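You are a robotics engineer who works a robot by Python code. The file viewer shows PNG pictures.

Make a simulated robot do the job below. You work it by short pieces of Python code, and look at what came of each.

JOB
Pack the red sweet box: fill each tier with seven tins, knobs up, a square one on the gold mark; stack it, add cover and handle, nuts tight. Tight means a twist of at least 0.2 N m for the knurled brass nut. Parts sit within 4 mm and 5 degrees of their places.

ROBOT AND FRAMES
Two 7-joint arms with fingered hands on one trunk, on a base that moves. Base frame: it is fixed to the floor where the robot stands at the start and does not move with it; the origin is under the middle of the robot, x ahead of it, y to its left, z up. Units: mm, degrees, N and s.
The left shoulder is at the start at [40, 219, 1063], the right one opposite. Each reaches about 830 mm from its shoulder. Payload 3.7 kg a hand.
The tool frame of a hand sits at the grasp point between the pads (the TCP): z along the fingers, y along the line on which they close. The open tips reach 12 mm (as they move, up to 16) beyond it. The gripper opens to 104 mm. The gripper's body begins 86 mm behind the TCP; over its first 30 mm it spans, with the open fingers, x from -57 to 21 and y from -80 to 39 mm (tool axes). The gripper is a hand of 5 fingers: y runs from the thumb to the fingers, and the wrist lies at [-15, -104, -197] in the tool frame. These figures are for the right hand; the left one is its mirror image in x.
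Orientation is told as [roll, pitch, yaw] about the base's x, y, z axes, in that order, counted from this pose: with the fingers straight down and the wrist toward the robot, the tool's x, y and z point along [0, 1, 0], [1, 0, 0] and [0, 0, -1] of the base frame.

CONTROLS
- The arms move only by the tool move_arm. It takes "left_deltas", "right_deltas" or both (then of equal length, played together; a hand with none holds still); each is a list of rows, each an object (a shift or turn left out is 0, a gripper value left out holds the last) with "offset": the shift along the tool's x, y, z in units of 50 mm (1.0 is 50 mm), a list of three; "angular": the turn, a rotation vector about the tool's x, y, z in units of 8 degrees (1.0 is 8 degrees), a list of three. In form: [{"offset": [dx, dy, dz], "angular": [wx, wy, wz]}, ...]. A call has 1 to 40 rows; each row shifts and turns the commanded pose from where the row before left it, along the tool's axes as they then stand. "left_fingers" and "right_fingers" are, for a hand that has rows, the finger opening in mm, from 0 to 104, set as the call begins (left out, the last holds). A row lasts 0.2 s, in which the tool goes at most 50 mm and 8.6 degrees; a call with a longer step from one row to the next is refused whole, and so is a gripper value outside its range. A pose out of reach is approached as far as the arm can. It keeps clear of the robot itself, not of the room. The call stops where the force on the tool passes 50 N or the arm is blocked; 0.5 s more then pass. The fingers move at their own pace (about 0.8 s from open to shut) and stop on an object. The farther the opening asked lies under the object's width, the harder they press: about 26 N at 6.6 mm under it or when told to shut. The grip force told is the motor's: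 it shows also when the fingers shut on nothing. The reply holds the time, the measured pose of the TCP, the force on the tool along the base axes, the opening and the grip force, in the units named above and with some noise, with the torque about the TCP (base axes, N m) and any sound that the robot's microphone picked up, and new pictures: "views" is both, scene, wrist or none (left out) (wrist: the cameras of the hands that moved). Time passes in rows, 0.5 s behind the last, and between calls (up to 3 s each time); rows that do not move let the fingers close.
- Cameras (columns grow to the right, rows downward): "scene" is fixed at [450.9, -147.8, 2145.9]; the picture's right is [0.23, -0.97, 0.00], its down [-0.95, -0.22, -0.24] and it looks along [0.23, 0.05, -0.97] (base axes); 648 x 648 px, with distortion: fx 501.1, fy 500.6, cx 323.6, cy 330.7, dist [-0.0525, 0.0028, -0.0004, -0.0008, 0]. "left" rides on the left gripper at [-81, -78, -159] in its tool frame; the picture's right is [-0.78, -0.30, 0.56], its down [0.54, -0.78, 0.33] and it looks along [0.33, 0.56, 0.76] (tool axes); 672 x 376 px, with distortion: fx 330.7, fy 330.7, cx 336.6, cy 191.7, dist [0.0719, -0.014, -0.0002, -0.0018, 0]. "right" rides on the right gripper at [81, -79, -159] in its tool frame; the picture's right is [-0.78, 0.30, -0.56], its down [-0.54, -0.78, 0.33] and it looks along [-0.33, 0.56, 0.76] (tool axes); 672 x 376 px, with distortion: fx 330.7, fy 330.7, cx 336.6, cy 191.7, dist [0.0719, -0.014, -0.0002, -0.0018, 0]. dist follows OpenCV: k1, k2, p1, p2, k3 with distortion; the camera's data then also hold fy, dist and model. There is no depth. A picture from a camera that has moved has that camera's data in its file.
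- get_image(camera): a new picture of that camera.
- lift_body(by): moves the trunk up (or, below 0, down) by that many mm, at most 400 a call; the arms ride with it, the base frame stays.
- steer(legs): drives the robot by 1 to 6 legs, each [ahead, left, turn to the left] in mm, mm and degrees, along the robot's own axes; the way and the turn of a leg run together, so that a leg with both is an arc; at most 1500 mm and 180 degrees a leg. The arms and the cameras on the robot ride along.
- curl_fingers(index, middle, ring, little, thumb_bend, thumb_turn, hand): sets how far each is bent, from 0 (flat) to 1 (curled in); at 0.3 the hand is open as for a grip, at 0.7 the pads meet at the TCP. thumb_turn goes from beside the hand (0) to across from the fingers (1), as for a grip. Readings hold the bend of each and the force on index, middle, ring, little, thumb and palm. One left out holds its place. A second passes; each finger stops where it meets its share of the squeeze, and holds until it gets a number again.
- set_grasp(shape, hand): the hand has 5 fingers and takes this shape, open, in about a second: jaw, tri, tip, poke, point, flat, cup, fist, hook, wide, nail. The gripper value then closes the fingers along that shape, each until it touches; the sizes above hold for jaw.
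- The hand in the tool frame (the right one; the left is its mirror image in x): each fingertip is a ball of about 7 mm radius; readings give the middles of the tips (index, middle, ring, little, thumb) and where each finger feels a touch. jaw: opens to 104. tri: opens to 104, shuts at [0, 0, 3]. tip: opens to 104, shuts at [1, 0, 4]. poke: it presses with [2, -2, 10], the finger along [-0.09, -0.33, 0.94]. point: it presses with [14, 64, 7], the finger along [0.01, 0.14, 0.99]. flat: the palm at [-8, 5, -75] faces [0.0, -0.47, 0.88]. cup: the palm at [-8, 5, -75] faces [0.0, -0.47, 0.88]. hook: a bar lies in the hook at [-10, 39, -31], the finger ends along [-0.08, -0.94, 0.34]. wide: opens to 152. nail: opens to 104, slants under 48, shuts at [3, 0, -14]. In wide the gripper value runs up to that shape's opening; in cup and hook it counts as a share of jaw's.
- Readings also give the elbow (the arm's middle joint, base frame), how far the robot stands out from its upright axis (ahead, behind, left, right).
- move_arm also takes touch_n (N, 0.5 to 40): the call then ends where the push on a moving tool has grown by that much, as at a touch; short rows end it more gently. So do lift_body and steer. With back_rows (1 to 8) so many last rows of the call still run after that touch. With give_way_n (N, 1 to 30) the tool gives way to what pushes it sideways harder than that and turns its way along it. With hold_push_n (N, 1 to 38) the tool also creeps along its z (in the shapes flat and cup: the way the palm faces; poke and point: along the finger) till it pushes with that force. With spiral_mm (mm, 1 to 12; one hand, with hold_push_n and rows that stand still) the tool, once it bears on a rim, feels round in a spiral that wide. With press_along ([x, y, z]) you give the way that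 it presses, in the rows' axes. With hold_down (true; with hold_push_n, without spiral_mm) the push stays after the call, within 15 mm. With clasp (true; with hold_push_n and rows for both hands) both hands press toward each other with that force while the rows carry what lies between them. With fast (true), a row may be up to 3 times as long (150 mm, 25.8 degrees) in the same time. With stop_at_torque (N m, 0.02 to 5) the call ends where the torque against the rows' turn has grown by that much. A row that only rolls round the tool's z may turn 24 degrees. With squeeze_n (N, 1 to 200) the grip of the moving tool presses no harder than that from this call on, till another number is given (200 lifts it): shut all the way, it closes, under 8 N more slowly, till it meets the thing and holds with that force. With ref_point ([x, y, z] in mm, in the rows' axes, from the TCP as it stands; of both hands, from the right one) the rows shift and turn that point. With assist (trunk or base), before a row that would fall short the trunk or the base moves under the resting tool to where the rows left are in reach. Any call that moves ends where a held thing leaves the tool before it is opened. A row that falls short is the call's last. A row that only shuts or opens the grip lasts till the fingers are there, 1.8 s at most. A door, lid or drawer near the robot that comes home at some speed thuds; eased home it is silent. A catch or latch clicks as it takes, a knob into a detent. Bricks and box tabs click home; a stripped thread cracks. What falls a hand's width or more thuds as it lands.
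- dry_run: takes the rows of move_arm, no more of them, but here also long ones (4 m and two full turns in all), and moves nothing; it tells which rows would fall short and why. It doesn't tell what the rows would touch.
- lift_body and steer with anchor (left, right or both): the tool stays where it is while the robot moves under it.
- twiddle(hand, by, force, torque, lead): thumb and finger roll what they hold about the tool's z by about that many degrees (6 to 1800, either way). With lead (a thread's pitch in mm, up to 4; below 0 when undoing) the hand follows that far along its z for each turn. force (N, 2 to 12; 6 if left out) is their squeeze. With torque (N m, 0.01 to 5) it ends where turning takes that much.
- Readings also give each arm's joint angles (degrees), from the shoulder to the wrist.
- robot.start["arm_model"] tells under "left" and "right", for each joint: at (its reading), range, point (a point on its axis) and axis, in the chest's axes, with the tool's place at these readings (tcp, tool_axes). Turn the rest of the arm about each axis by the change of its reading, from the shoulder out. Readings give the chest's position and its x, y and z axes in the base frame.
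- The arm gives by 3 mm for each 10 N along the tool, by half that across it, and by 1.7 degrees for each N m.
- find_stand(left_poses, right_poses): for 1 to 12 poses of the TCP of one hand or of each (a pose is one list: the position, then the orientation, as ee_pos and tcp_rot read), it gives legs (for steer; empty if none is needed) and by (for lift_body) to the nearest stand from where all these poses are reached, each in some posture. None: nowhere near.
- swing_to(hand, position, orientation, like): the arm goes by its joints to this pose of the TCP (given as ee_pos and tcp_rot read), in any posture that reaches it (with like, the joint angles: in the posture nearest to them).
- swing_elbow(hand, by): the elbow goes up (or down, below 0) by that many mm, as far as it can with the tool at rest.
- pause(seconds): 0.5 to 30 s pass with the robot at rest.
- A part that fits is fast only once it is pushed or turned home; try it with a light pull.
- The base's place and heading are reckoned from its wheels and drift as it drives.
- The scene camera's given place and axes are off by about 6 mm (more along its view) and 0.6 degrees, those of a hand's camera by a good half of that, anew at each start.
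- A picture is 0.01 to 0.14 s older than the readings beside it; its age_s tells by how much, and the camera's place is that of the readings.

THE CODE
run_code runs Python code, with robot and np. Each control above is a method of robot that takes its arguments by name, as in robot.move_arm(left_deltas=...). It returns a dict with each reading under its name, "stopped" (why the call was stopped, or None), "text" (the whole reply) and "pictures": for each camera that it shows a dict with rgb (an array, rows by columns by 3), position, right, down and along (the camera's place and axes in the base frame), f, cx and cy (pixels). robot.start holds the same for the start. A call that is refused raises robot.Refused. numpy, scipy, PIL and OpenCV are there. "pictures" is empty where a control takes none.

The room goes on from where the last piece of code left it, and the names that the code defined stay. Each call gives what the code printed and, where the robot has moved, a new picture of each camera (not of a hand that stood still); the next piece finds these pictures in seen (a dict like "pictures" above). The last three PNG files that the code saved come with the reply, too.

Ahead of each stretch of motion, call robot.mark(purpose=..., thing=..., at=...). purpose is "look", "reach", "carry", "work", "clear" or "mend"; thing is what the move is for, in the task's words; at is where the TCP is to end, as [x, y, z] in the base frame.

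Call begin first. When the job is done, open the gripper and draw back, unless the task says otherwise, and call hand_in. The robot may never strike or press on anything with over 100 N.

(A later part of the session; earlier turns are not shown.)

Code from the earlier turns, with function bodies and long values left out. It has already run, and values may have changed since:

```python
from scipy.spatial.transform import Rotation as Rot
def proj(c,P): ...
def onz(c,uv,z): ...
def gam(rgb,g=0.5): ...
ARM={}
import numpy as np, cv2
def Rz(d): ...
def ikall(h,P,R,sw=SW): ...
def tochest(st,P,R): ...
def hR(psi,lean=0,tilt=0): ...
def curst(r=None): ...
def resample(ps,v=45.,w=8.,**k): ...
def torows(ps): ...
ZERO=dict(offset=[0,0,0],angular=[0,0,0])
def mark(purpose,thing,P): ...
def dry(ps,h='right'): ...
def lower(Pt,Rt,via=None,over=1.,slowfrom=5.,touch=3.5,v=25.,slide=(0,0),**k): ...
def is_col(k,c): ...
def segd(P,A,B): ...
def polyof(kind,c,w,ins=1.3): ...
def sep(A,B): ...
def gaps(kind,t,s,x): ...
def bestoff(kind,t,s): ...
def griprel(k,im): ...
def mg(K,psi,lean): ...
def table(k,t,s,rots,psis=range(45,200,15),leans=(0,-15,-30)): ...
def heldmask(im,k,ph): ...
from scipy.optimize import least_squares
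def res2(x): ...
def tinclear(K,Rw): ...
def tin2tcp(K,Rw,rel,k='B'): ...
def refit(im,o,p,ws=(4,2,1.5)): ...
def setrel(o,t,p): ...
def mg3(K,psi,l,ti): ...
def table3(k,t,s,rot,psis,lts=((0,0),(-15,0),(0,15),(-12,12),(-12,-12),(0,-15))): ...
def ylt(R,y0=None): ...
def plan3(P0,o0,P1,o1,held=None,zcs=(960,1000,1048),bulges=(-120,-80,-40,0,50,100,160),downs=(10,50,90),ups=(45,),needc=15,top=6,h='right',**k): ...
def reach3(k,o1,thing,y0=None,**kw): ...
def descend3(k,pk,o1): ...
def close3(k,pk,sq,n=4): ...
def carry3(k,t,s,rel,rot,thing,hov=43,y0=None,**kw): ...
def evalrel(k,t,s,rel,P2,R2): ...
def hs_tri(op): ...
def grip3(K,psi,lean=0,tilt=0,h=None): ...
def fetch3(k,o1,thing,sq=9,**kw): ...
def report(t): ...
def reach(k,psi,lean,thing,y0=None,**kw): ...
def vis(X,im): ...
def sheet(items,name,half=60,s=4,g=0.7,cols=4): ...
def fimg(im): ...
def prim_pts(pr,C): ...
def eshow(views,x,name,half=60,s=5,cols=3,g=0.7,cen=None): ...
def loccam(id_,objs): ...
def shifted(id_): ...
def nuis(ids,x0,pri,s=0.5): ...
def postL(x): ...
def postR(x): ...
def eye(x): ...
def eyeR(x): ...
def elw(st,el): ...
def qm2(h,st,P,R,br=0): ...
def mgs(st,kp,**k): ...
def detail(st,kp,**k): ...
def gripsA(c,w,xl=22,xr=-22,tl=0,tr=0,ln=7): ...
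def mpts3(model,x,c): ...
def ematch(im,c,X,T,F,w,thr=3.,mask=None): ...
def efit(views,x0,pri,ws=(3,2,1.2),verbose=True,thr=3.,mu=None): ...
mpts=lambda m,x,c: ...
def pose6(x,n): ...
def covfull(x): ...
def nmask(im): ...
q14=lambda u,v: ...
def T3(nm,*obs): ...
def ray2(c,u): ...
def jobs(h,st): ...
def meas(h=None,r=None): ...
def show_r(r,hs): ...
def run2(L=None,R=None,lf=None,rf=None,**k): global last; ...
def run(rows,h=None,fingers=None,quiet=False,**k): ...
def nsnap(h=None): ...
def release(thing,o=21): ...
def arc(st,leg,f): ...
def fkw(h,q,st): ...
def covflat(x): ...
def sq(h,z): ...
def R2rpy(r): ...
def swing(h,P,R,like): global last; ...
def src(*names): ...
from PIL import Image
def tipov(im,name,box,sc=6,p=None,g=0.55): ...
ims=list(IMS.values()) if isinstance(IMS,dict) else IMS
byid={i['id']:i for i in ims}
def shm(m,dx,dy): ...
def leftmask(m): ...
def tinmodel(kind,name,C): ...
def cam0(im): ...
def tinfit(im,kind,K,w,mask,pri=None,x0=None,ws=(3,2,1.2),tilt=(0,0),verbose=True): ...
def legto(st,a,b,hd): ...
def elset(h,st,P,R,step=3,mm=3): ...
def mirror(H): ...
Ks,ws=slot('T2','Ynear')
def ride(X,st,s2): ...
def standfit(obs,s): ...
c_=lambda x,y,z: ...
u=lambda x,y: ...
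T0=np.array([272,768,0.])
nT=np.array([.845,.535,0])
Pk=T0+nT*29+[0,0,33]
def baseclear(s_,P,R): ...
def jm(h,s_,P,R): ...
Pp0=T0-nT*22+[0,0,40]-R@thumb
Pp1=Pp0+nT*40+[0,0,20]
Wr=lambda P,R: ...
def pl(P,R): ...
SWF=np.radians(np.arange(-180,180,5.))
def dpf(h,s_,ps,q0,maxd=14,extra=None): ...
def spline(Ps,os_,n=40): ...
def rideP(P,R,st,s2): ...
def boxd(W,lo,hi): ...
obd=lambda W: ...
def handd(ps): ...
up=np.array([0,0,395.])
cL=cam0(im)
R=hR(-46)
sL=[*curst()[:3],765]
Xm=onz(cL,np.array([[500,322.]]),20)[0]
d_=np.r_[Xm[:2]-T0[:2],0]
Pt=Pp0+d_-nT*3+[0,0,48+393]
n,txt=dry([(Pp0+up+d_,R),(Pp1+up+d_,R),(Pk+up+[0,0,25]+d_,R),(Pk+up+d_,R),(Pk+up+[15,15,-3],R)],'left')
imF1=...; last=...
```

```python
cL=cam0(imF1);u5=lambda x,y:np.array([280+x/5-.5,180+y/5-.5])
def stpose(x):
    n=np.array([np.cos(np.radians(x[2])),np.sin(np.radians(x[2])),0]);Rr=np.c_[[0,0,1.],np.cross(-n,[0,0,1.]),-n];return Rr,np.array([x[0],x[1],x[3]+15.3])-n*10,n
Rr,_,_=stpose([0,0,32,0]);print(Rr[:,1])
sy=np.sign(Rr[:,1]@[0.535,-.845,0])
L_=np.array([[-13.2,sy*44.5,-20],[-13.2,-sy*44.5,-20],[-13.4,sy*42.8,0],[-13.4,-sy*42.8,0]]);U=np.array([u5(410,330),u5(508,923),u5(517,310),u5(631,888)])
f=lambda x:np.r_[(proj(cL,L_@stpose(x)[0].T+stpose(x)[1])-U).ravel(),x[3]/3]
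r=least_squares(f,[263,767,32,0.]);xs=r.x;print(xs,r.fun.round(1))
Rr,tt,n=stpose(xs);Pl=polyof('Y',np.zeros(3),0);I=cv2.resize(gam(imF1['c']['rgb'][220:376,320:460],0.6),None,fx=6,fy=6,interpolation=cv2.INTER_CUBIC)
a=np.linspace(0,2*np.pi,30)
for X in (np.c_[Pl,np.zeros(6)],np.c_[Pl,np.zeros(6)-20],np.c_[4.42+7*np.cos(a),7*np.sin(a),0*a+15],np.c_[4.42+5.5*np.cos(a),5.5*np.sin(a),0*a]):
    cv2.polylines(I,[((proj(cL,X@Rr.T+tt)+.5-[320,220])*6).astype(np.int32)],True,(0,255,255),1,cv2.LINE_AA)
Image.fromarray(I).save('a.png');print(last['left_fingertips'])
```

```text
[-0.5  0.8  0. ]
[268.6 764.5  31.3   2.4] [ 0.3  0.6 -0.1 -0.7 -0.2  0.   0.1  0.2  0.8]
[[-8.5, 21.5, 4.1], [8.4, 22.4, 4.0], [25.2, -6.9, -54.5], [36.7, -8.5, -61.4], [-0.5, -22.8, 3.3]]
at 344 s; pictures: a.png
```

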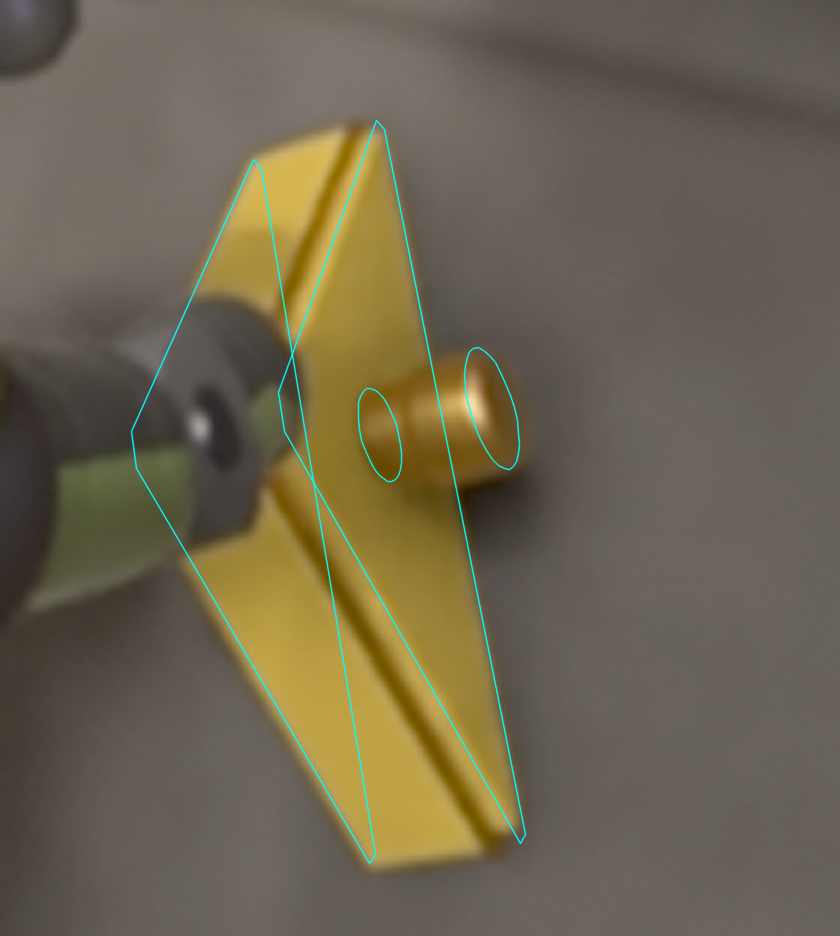

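```python
P,Rn=meas();R=hR(-47);piv=np.array([xs[0],xs[1],1.5])+n*10;th=np.array([-0.3,-22.6,3.2])
tp=lambda s,z:piv+n*s+[0,0,z]-R@th
key=[(P,Rn),(tp(-36,55),R),(tp(-34,40.5),R),(tp(-28,39.5),R)]+[(tp(-28*np.cos(t)+39.5*np.sin(t),39.5*np.cos(t)+28*np.sin(t)),R) for t in np.radians([10,20,30,40,47])]+[(tp(13,56),R)]
Kp=piv+n*19.3+[0,0,20];Pg,Rg=grip3(Kp,-47);key+=[((key[-1][0]+Pg+[0,0,28])/2+[0,0,3],R),(Pg+[0,0,28],R)]
ps=resample(key[:3],10,3,e0=.4,e1=.5)+resample(key[2:10],4.5,3,e0=1,e1=1)[1:]+resample(key[9:],8,3,e0=.6,e1=.4)[1:]
HS=mirror(hs_tri(30));print(len(ps),min(baseclear(curst(),*p) for p in ps));nn,txt=dry(key[1:],'left');print(txt[:150])
if txt.startswith('every'):
    mark('mend','small yellow tin: tip it onto its base',Pg+[0,0,28]);run(torows(ps),touch_n=8);print(meas()[0]-ps[-1][0])
    im=nsnap();imF2=im;Image.fromarray(gam(im['c']['rgb'][160:376,260:500],0.6)).resize((1200,1080),Image.BICUBIC).save('a.png')
```

```text
26 23.201010331077953
every row is in reach
left fingertips at the last pose, as now bent (base frame): [[78.0, 828.0, 56.0], [87.0, 842.0, 56.0], [70.0, 871.0, 115.0], [75
L t=350.1 P [290.  780.7  61. ] ylt [-46.7   0.1   0. ] F [0.0, 0.5, 0.3] M [0.0, -0.02, -0.01] open 31.8 grip 0.2 [0.0, 0.1, 0.0, 0.0, 0.1, 0.0] q [6, 50, -98, 52, 68, 36, -2] elb [220. 853. 554.]
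[-2.6 -0.  -1.7]
at 350 s; pictures: scene, left, a.png
```

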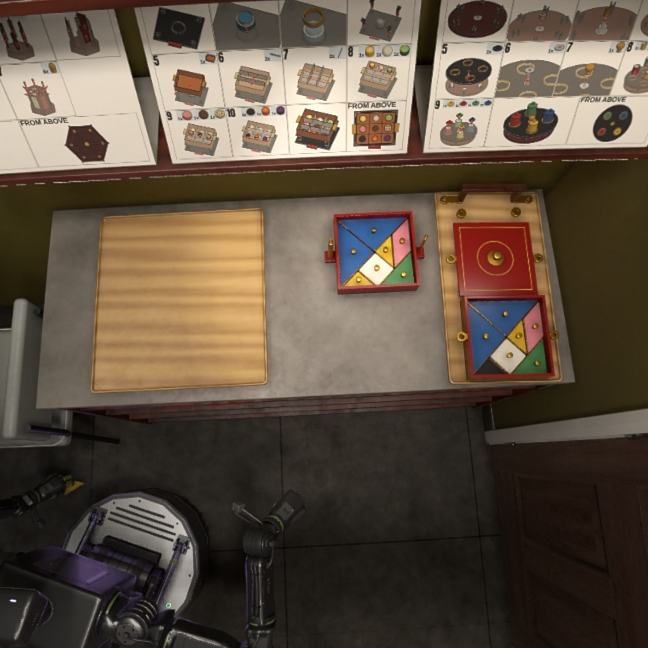

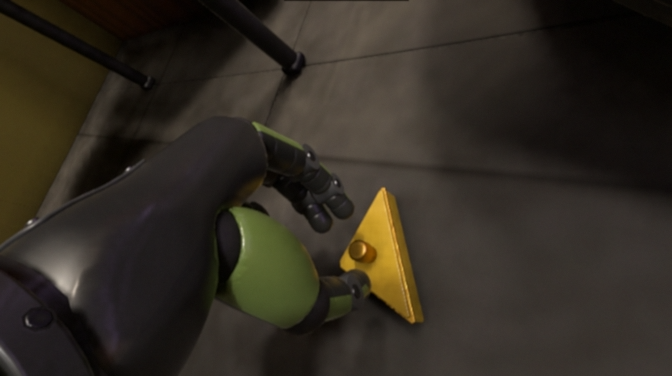

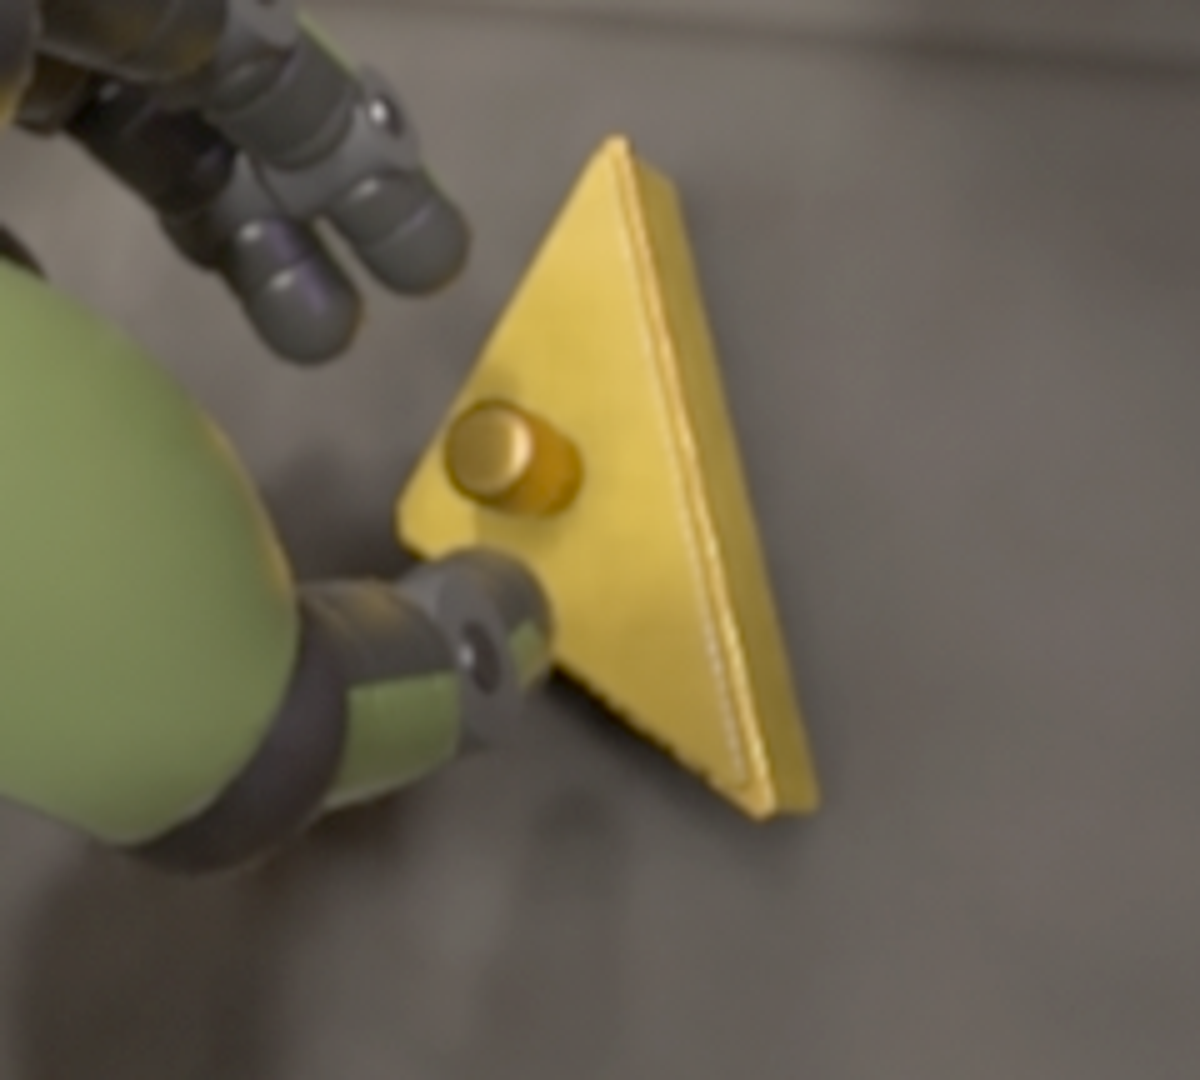

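```python
def polymask(pts):
    m=np.zeros((376,672),np.uint8);cv2.fillPoly(m,[np.array(pts,np.int32)],1);return m.astype(bool)
m30=polymask([(0,245),(215,110),(260,115),(320,148),(357,203),(352,220),(335,232),(318,238),(322,272),(340,273),(352,267),(366,270),(373,283),(371,298),(360,312),(320,335),(200,376),(0,376)])
cL=cam0(imF2);K0=onz(cL,np.array([[260+490/5-.5,160+450/5-.5]]),21.5+15.8)[0]-[0,0,15.8];print(K0,Kp)
for dw in(-3,0,3):
    x,V=tinfit(imF2,'Y',K0,31.3+dw,m30,pri=dict(ta=2,tb=2,tw=4,tz=2))
x,V=tinfit(imF2,'Y',K0,31.3,m30,pri=dict(ta=2,tb=2,tw=4,tz=2))
eshow(V,x,'a.png',80,6,1,0.6)
```

```text
[292.8 780.5  21.5] [293.6 779.8  21.5]
n [121] res 0.38 ta=290.64(0.29) tb=780.95(0.08) tw=31.16(0.11) tz=26.25(0.48)
n [111] res 0.26 ta=291.28(0.28) tb=780.74(0.08) tw=31.29(0.11) tz=25.16(0.48)
n [123] res 0.36 ta=292.29(0.25) tb=780.44(0.07) tw=31.51(0.10) tz=23.43(0.41)
n [111] res 0.26 ta=291.28(0.28) tb=780.74(0.08) tw=31.29(0.11) tz=25.16(0.48)
at 350 s; pictures: a.png
```

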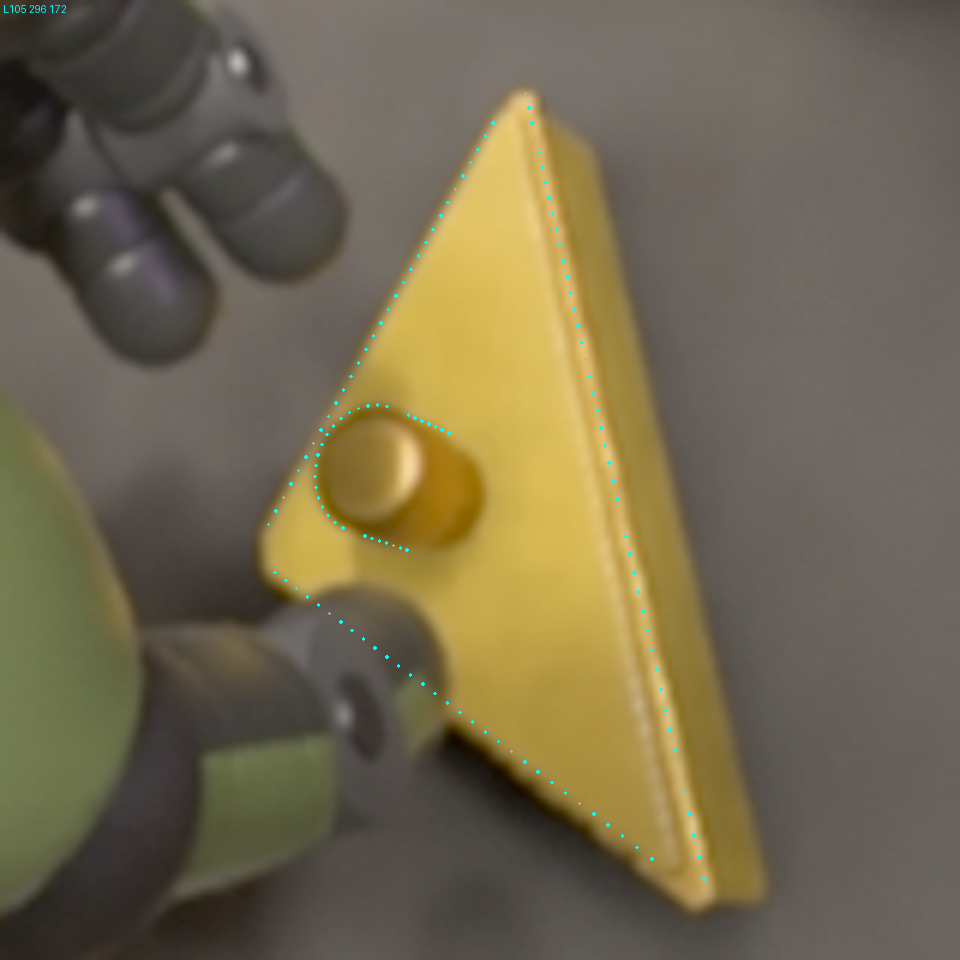

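```python
K0=onz(cL,np.array([[260+490/5-.5,160+450/5-.5]]),21+15.8)[0]-[0,0,15.8]
x,V=tinfit(imF2,'Y',K0,31.3,m30,pri=dict(ta=2,tb=2,tw=4,fi=1,ri=1),ws=(2,1.5,1.2))
K=np.array([x['ta'],x['tb'],21.]);psi=-80+x['tw']+1.27;K+=hR(psi)@[0,0.7,0];Pg,Rg=grip3(K,psi);P,R=meas();print(K,psi,Pg-P)
ps=resample([(P,R),(Pg+[0,0,17],Rg),(Pg,Rg)],8,3,e0=.6,e1=.25,acc=.4)
mark('mend','small yellow tin: grip its knob',Pg);run(torows(ps),fingers=26,touch_n=3);print(meas()[0]-Pg)
im=nsnap();imF3=im
m26=polymask([(0,245),(215,110),(260,115),(320,148),(359,207),(353,224),(335,236),(318,238),(322,270),(340,270),(350,263),(364,266),(372,281),(370,296),(360,312),(320,335),(200,376),(0,376)])
x,V=tinfit(im,'Y',K-hR(psi)@[0,0.7,0],x['tw'],m26,x0=x,pri=dict(ta=2,tb=2,tw=2));P,R=meas();print('knob in tool',R.T@(np.array([x['ta'],x['tb'],x['tz']])-P))
eshow(V,x,'a.png',80,6,1,0.6)
t3=[i for i in ims if i['cam']=='right' and i.get('r') and i['r'].get('right_shape')=='tri'];print([(i['id'],round(i['r']['right_opening'])) for i in t3])
```

```text
n [113] res 0.23 ta=293.81(0.12) tb=780.73(0.07) tw=31.17(0.11) fi=2.01(0.14) ri=0.46(0.12)
[294.3 780.2  21. ] -47.561048658693316 [  3.3   0.5 -26.8]
L t=351.7 P [293.7 780.8  33.4] ylt [-47.8   0.1   0. ] F [0.7, -0.2, -0.7] M [-0.01, 0.0, -0.03] open 27.0 grip 0.1 [0.0, 0.0, 0.0, 0.0, 0.0, 0.0] q [7, 42, -102, 36, 63, 40, 8] elb [213. 821. 520.]
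[ 0.4 -0.4 -0.8]
n [91] res 0.34 ta=292.70(0.06) tb=779.96(0.08) tw=31.02(0.10)
knob in tool [-1.3 -0.  12.4]
[('R53', 26), ('R54', 25), ('R55', 5), ('R56', 5), ('R57', 4), ('R58', 25), ('R59', 7), ('R60', 7), ('R61', 25), ('R62', 26), ('R63', 16), ('R64', 13), ('R65', 8), ('R66', 8), ('R67', 8), ('R68', 8), ('R69', 8), ('R70', 26), ('R71', 26), ('R72', 6), ('R73', 2), ('R74', 2), ('R75', 5), ('R76', 5), ('R77', 3), ('R78', 3), ('R79', 18)]
at 352 s; pictures: scene, left, a.png
```

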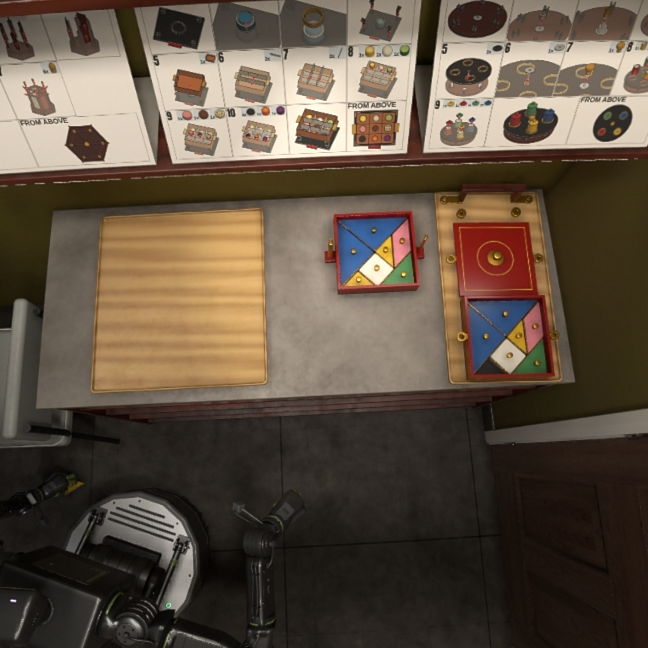

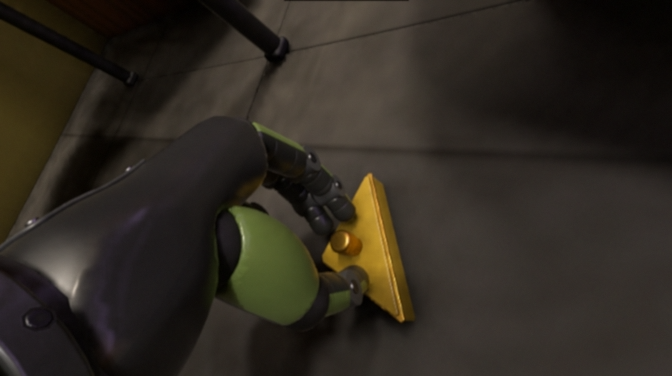

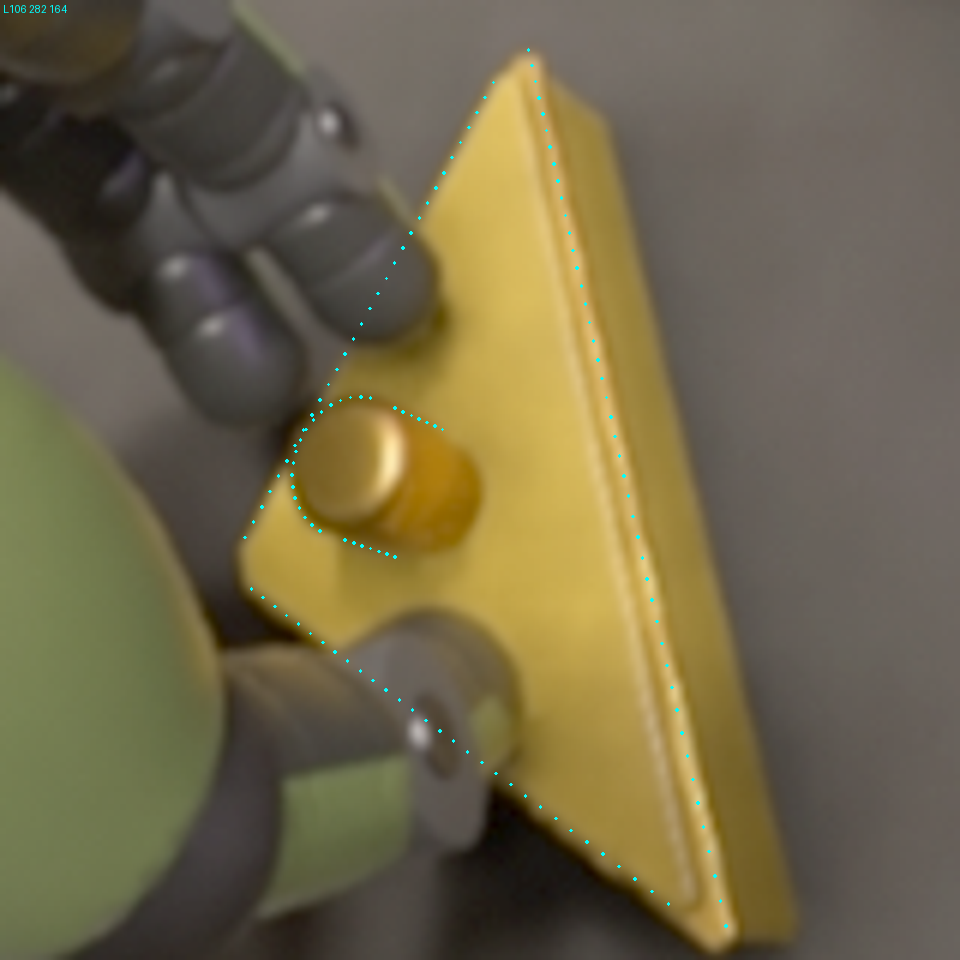

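```python
for i in t3:
    r=i['r'];print(i['id'],r['clock'],r['right_opening'],r['right_grasp_force'],r['right_finger forces'],[r['right_fingertips'][j] for j in(0,1,4)])
A=tipov(imF3,None,(270,170,400,310),5);B=tipov(byid['R54'],None,(272,185,402,325),5)[:,::-1];C_=tipov(byid['R71'],None,(272,185,402,325),5)[:,::-1]
Image.fromarray(np.hstack([A,B,C_])).save('a.png')
```

```text
R53 183.2 25.5 0.0 [0.0, 0.1, 0.0, 0.0, 0.1, 0.0] [[8.6, 19.0, 3.7], [-9.3, 19.1, 4.4], [0.0, -20.1, 2.6]]
R54 184.7 24.7 0.1 [0.0, 0.1, 0.0, 0.0, 0.1, 0.0] [[9.2, 19.5, 4.2], [-9.3, 19.1, 4.4], [-1.0, -20.4, 2.9]]
R55 186.9 4.7 10.9 [6.3, 4.9, 0.0, 0.1, 9.6, 0.0] [[9.2, 9.8, 4.6], [-8.8, 8.9, 2.5], [-0.2, -9.6, 3.0]]
R56 190.1 4.8 12.0 [7.0, 5.8, 0.0, 0.0, 10.3, 0.0] [[9.2, 9.8, 4.6], [-8.8, 8.9, 2.5], [-0.1, -9.5, 3.1]]
R57 192.0 4.0 11.2 [7.7, 5.4, 0.0, 0.0, 10.9, 0.1] [[10.0, 9.2, 3.8], [-9.0, 9.2, 3.7], [-0.1, -9.5, 3.1]]
R58 195.2 25.0 0.0 [0.1, 0.0, 0.0, 0.0, 0.0, 0.1] [[9.6, 20.1, 4.7], [-7.7, 20.3, 4.0], [0.7, -21.2, 3.3]]
R59 198.6 6.7 7.1 [4.4, 4.4, 0.0, 0.0, 6.1, 0.0] [[8.9, 9.7, 5.1], [-8.7, 10.2, 4.6], [0.2, -9.9, 3.1]]
R60 199.6 6.7 7.4 [4.4, 4.5, 0.1, 0.0, 6.1, 0.0] [[7.8, 10.3, 3.9], [-8.7, 10.2, 4.6], [0.2, -9.9, 3.1]]
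R61 207.5 24.6 0.1 [0.0, 0.0, 0.0, 0.0, 0.0, 0.1] [[9.4, 19.4, 4.0], [-8.3, 20.4, 3.8], [-0.1, -21.2, 2.5]]
R62 209.0 25.6 0.0 [0.0, 0.1, 0.0, 0.1, 3.7, 0.0] [[9.4, 19.4, 4.0], [-8.3, 20.4, 3.8], [-0.6, -20.7, 2.8]]
R63 210.0 15.8 4.7 [1.2, 1.2, 0.0, 0.0, 2.5, 0.1] [[8.5, 12.9, 4.7], [-8.6, 12.3, 3.1], [0.3, -10.5, 0.3]]
R64 210.9 12.7 11.7 [4.6, 5.6, 0.1, 0.1, 9.0, 0.0] [[6.9, 12.2, 3.0], [-9.3, 12.5, 2.7], [0.2, -9.4, 0.8]]
R65 217.2 8.5 11.8 [6.1, 6.6, 0.0, 0.0, 8.9, 0.0] [[8.3, 10.0, 3.9], [-8.7, 10.0, 2.8], [1.5, -9.0, 2.2]]
R66 217.2 8.5 11.8 [6.1, 6.6, 0.0, 0.0, 8.9, 0.0] [[8.3, 10.0, 3.9], [-8.7, 10.0, 2.8], [1.5, -9.0, 2.2]]
R67 219.5 8.4 11.6 [5.9, 6.8, 0.0, 0.0, 8.9, 0.1] [[8.3, 10.0, 3.9], [-8.7, 10.0, 2.8], [0.1, -8.9, 1.7]]
R68 222.2 7.6 12.1 [5.9, 7.8, 0.2, 0.0, 9.2, 0.0] [[8.3, 10.0, 3.9], [-8.7, 10.0, 2.8], [0.1, -8.9, 1.7]]
R69 223.0 7.6 12.0 [5.6, 8.7, 0.1, 0.1, 10.0, 0.0] [[8.3, 10.0, 3.9], [-8.7, 10.0, 2.8], [0.1, -8.9, 1.7]]
R70 231.3 26.4 0.1 [0.0, 0.0, 0.0, 0.1, 0.0, 0.0] [[9.0, 19.7, 3.6], [-9.3, 20.1, 4.3], [-0.5, -20.5, 3.1]]
R71 232.4 26.4 0.0 [0.0, 0.1, 0.0, 0.0, 0.0, 0.1] [[9.0, 19.7, 3.6], [-9.3, 20.1, 4.3], [-0.5, -20.5, 3.1]]
R72 234.3 5.7 6.9 [3.8, 5.0, 0.0, 0.1, 6.7, 0.1] [[9.2, 10.0, 3.2], [-8.7, 9.5, 3.5], [0.7, -10.4, 3.4]]
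R73 241.6 2.2 10.2 [8.0, 7.4, 0.0, 0.1, 8.3, 0.1] [[8.8, 8.8, 3.9], [-8.1, 6.6, 3.4], [-1.5, -9.7, 3.7]]
R74 241.6 2.2 10.2 [8.0, 7.4, 0.0, 0.1, 8.3, 0.1] [[8.8, 8.8, 3.9], [-8.1, 6.6, 3.4], [-1.5, -9.7, 3.7]]
R75 243.6 5.0 10.3 [9.7, 7.5, 0.0, 0.0, 9.2, 0.0] [[8.7, 9.9, 3.9], [-8.6, 5.5, 3.7], [-0.2, -10.2, 2.1]]
R76 243.6 5.0 10.3 [9.7, 7.5, 0.0, 0.0, 9.2, 0.0] [[8.7, 9.9, 3.9], [-8.6, 5.5, 3.7], [-0.2, -10.2, 2.1]]
R77 244.7 3.4 10.0 [8.3, 6.1, 0.1, 0.1, 8.7, 0.1] [[8.3, 9.9, 4.4], [-8.6, 5.5, 3.7], [-0.2, -10.2, 2.1]]
R78 247.4 2.6 9.9 [7.6, 4.9, 0.0, 0.0, 8.6, 0.1] [[9.9, 9.6, 4.0], [-8.6, 5.5, 3.7], [-0.2, -10.2, 2.1]]
R79 248.7 18.3 0.1 [0.0, 2.9, 0.1, 0.1, 0.1, 0.0] [[8.5, 15.7, 4.0], [-8.6, 15.1, 3.5], [-0.3, -16.7, 2.8]]
at 352 s; pictures: a.png
```

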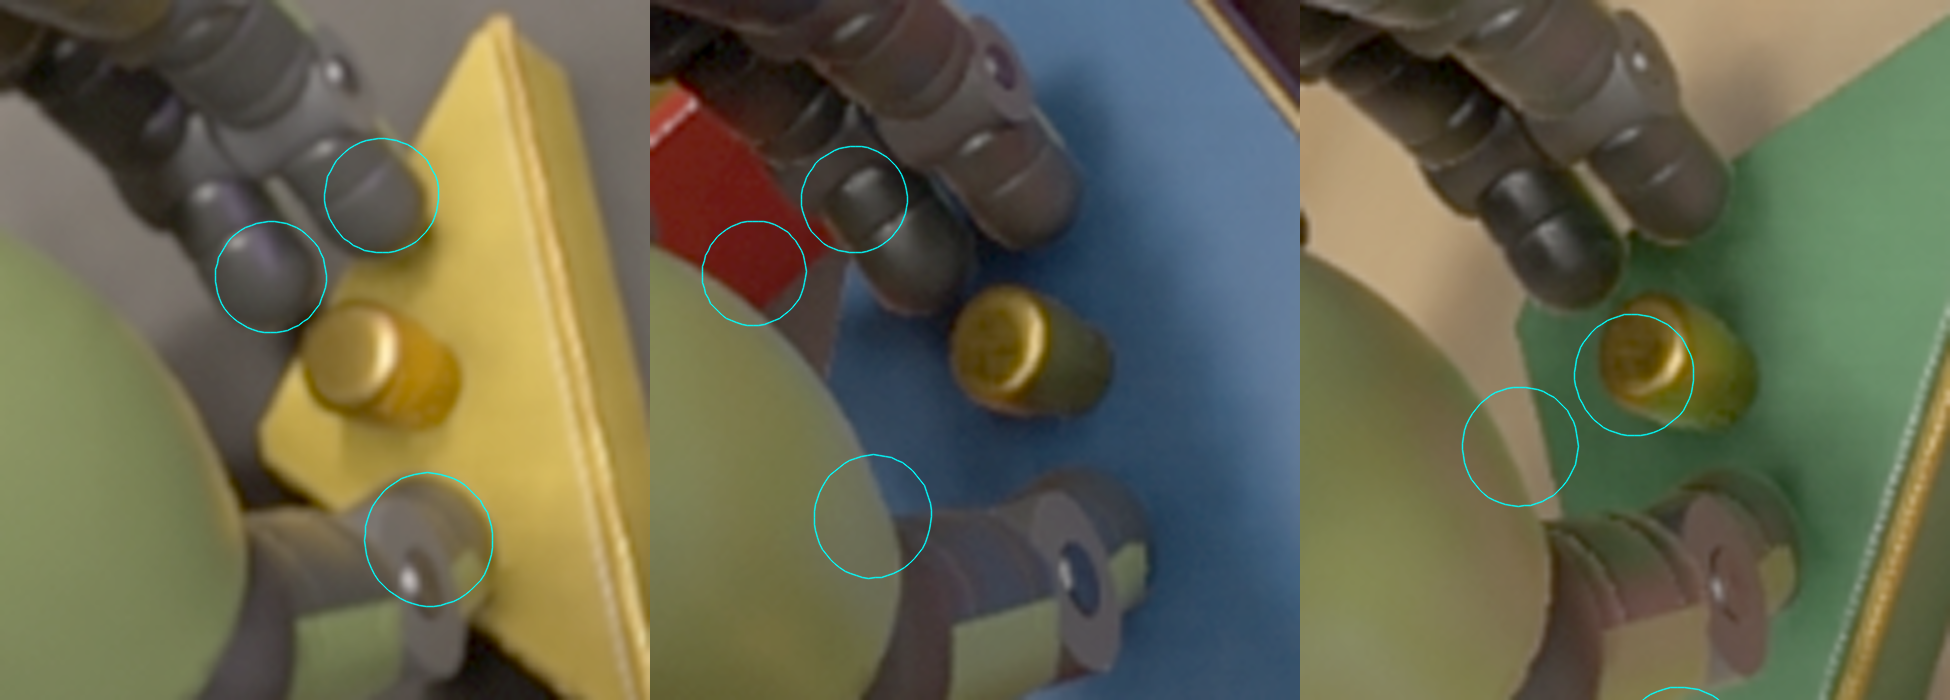

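```python
P,R=meas();d=R@[-0.6,-0.3,0]
run(torows([(P,R),(P+d,R)])+[ZERO]*5,fingers=0,squeeze_n=8)
print('touch',last.get('left_touch'),last['left_fingertips'],last['left_finger forces'])
im=nsnap();imF4=im
m6=polymask([(0,245),(215,110),(260,115),(320,148),(362,215),(360,234),(348,238),(333,238),(330,254),(350,252),(364,260),(368,280),(359,290),(357,296),(320,335),(200,376),(0,376)])
x,V=tinfit(im,'Y',[x['ta'],x['tb'],x['tz']],x['tw'],m6,x0=x,pri=dict(ta=2,tb=2,tw=3));P,R=meas();print('knob in tool',R.T@(np.array([x['ta'],x['tb'],x['tz']])-P))
eshow(V,x,'a.png',80,6,1,0.6)
```

```text
L t=354.0 P [293.5 781.   33. ] ylt [-47.7   0.    0. ] F [-0.22, 0.07, -0.09] M [0.04, 0.02, -0.02] open 5.9 grip 6.6 [3.6, 2.5, 0.0, 0.0, 5.1, 0.0] q [7, 42, -101, 37, 63, 40, 8] elb [216. 822. 520.]
touch [[-5.7, 7.5, 3.0], [3.4, 5.7, 3.9], None, None, [-0.1, -4.5, 3.4]] [[-8.8, 12.7, 3.8], [7.9, 8.9, 2.5], [24.3, -5.9, -63.7], [36.0, -7.1, -68.5], [-0.1, -11.1, 2.9]] [3.6, 2.5, 0.0, 0.0, 5.1, 0.0]
n [67] res 0.27 ta=293.62(0.08) tb=780.20(0.12) tw=29.32(0.11)
knob in tool [-0.5  0.6 12. ]
at 354 s; pictures: scene, left, a.png
```

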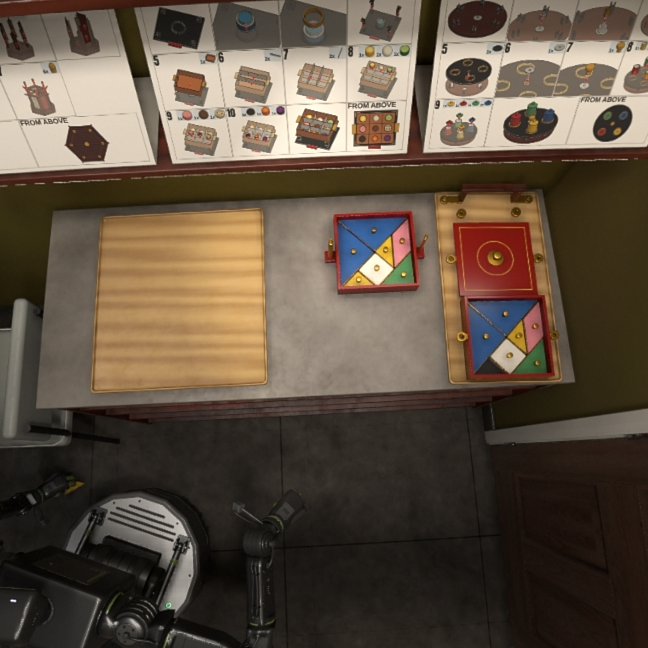

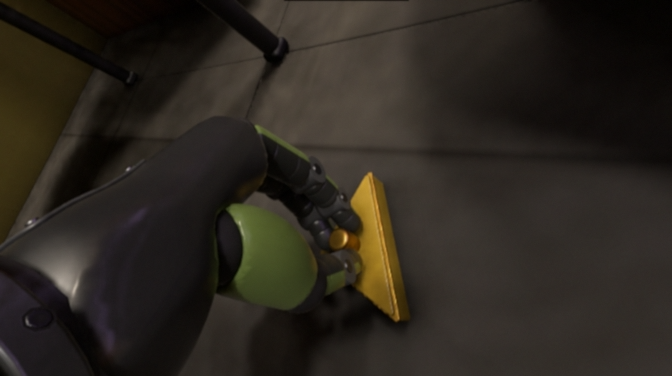

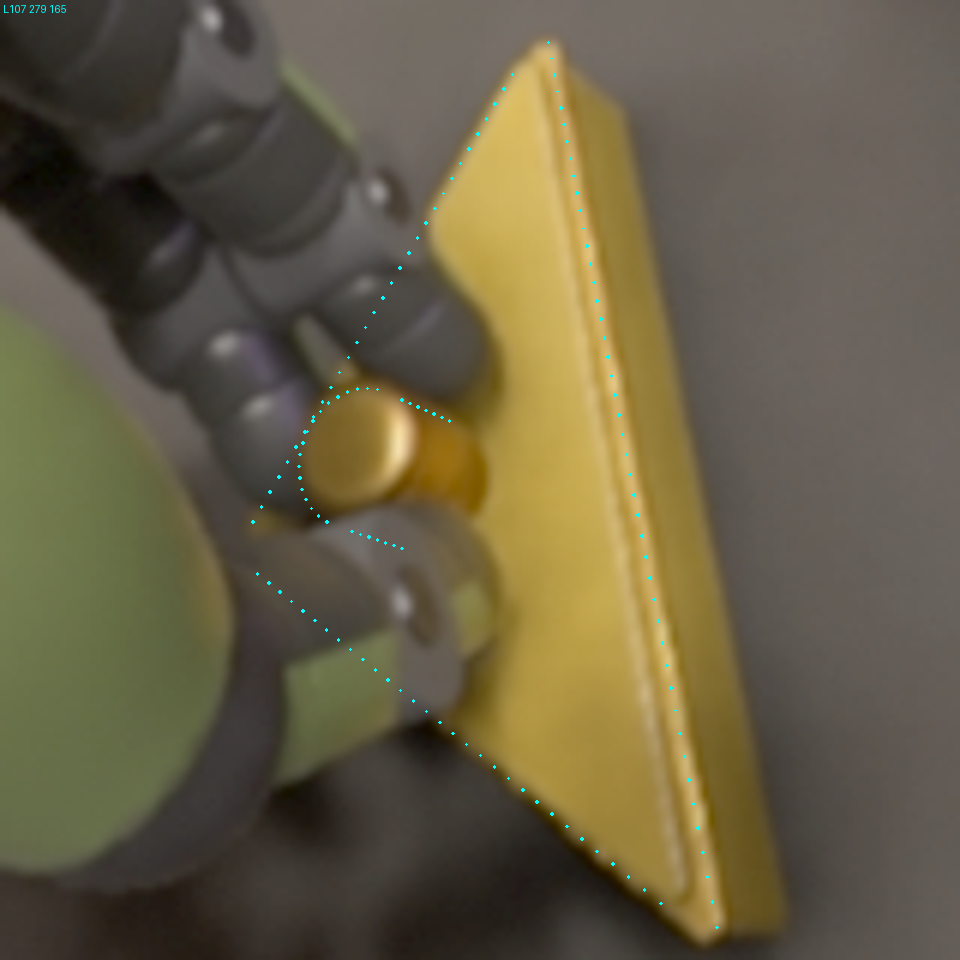

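```python
P,R=meas();xT=dict(x);relK=R.T@(np.array([x['ta'],x['tb'],x['tz']])-P);relR=R.T@Rz(x['tw'])
def heldfit(im,relK,relR,mask,x0,name='a.png',pri=None,kind='Y'):
    P,R=meas(im['cam'],im['r']);Rw=R@relR;w=np.degrees(np.arctan2(Rw[1,0],Rw[0,0]));v=np.degrees(Rot.from_matrix(Rw@Rz(w).T).as_rotvec());out=[]
    for dw in(0,-2.5,2.5,-5,5):
        x,V=tinfit(im,kind,P+R@relK,w+dw,mask,x0=x0,tilt=v[:2],pri=pri or {'ta':.7,'tb':.7,'tz':.5,'tw':4,'trx':2.5,'try':2.5},verbose=False)
        ok,e,n_=efit.Ms[0];r=((proj(V[0][1],mpts3(V[0][2],x,V[0][1])[0][ok])-e[ok])*n_[ok]).sum(1);out.append(((1/(1+(r/0.4)**2)).sum(),x,V,dict(efit.sd)))
    sc_,x,V,sd_=max(out,key=lambda o:o[0]);Rw2,K=pose6(x,'t')
    print('score',[round(o[0]) for o in out],'dyaw %.2f(%.2f) tilt %.1f %.1f'%(x['tw']-w,sd_['tw'],x['trx'],x['try']),'knob in tool',R.T@(K-P))
    if name: eshow(V,x,name,80,5,1,0.6)
    heldfit.x=x;return R.T@(K-P),R.T@Rw2
ps=resample([(P,R),(P+[0,0,15],R),(P+[-5,-15,45],R)],10,3,e0=.25,e1=.3,acc=.3)
mark('mend','small yellow tin: carry it from the floor to the upper tier',Ks+[0,0,13]);run(torows(ps));print(last['left_touch'])
im=nsnap();rK,rR=heldfit(im,relK,relR,m6,xT)
```

```text
L t=355.9 P [288.  765.5  78. ] ylt [-47.7   0.1   0.1] F [-1.3, -0.3, 0.1] M [0.01, 0.01, 0.0] open 5.7 grip 7.7 [5.9, 2.9, 0.0, 0.0, 6.4, 0.0] q [7, 55, -97, 61, 73, 33, -10] elb [228. 868. 569.]
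[[-6.3, 8.2, 3.2], [4.2, 6.2, 4.5], None, None, [-0.5, -4.3, 2.9]]
score [50, 50, 24, 49, 16] dyaw -1.76(0.36) tilt -0.2 1.4 knob in tool [-0.7  0.6 12.2]
at 356 s; pictures: scene, left, a.png
```

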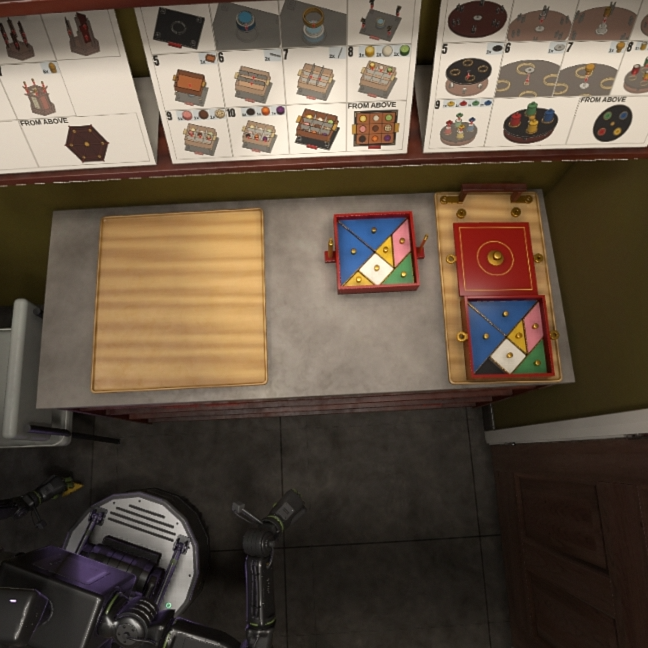

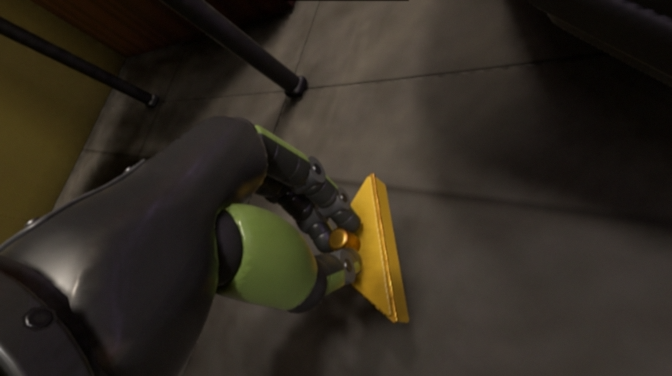

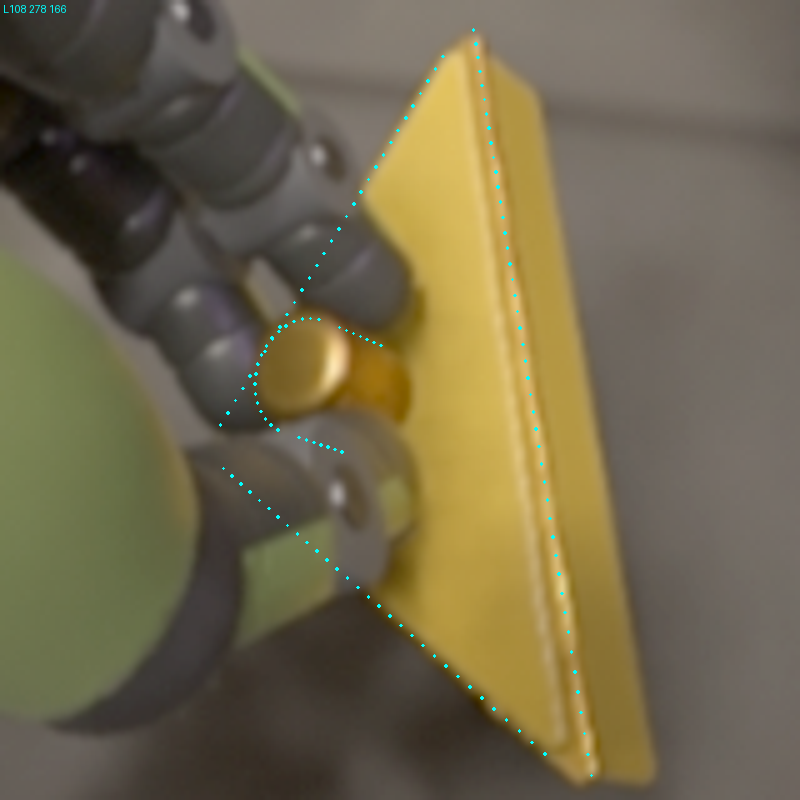

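```python
last=robot.lift_body(by=400);show_r(last,['left','right']);print(last['left_touch'],last['left_fingertips'],curst())
im=nsnap();rK,rR=heldfit(im,rK,rR,m6,xT)
```

```text
L t=361.3 P [288.2 766.9 476.8] ylt [-47.7   0.    0.1] F [-0.5, 0.2, 0.0] M [0.02, -0.01, 0.02] open 4.9 grip 8.6 [6.9, 4.8, 0.0, 0.1, 6.3, 0.0] q [7, 54, -98, 61, 74, 34, -10] elb [228. 869. 970.]
R t=361.3 P [ 261.6 -158.1 1005.5] ylt [-45.9  -0.3  -0.1] F [0.3, 0.0, 0.3] M [0.02, 0.01, 0.01] open 16.5 grip 0.0 [0.0, 0.0, 0.1, 0.0, 0.1, 0.1] q [107, 92, -100, 112, 64, -72, 49] elb [-113.  -76. 1166.]
[[-4.7, 8.4, 3.5], [3.2, 5.6, 3.6], None, None, [0.5, -4.5, 2.5]] [[-7.8, 10.9, 4.6], [8.8, 9.4, 3.9], [24.7, -4.7, -64.7], [36.4, -4.2, -71.2], [-0.1, -11.1, 2.9]] [np.float64(17.784659536367847), np.float64(447.624119751104), np.float64(-18.887050792039194), np.float64(1167.6)]
score [54, 54, 54, 21, 13] dyaw -0.55(0.36) tilt -0.1 3.0 knob in tool [-1.   0.6 12.4]
at 361 s; pictures: scene, right, left, a.png
```

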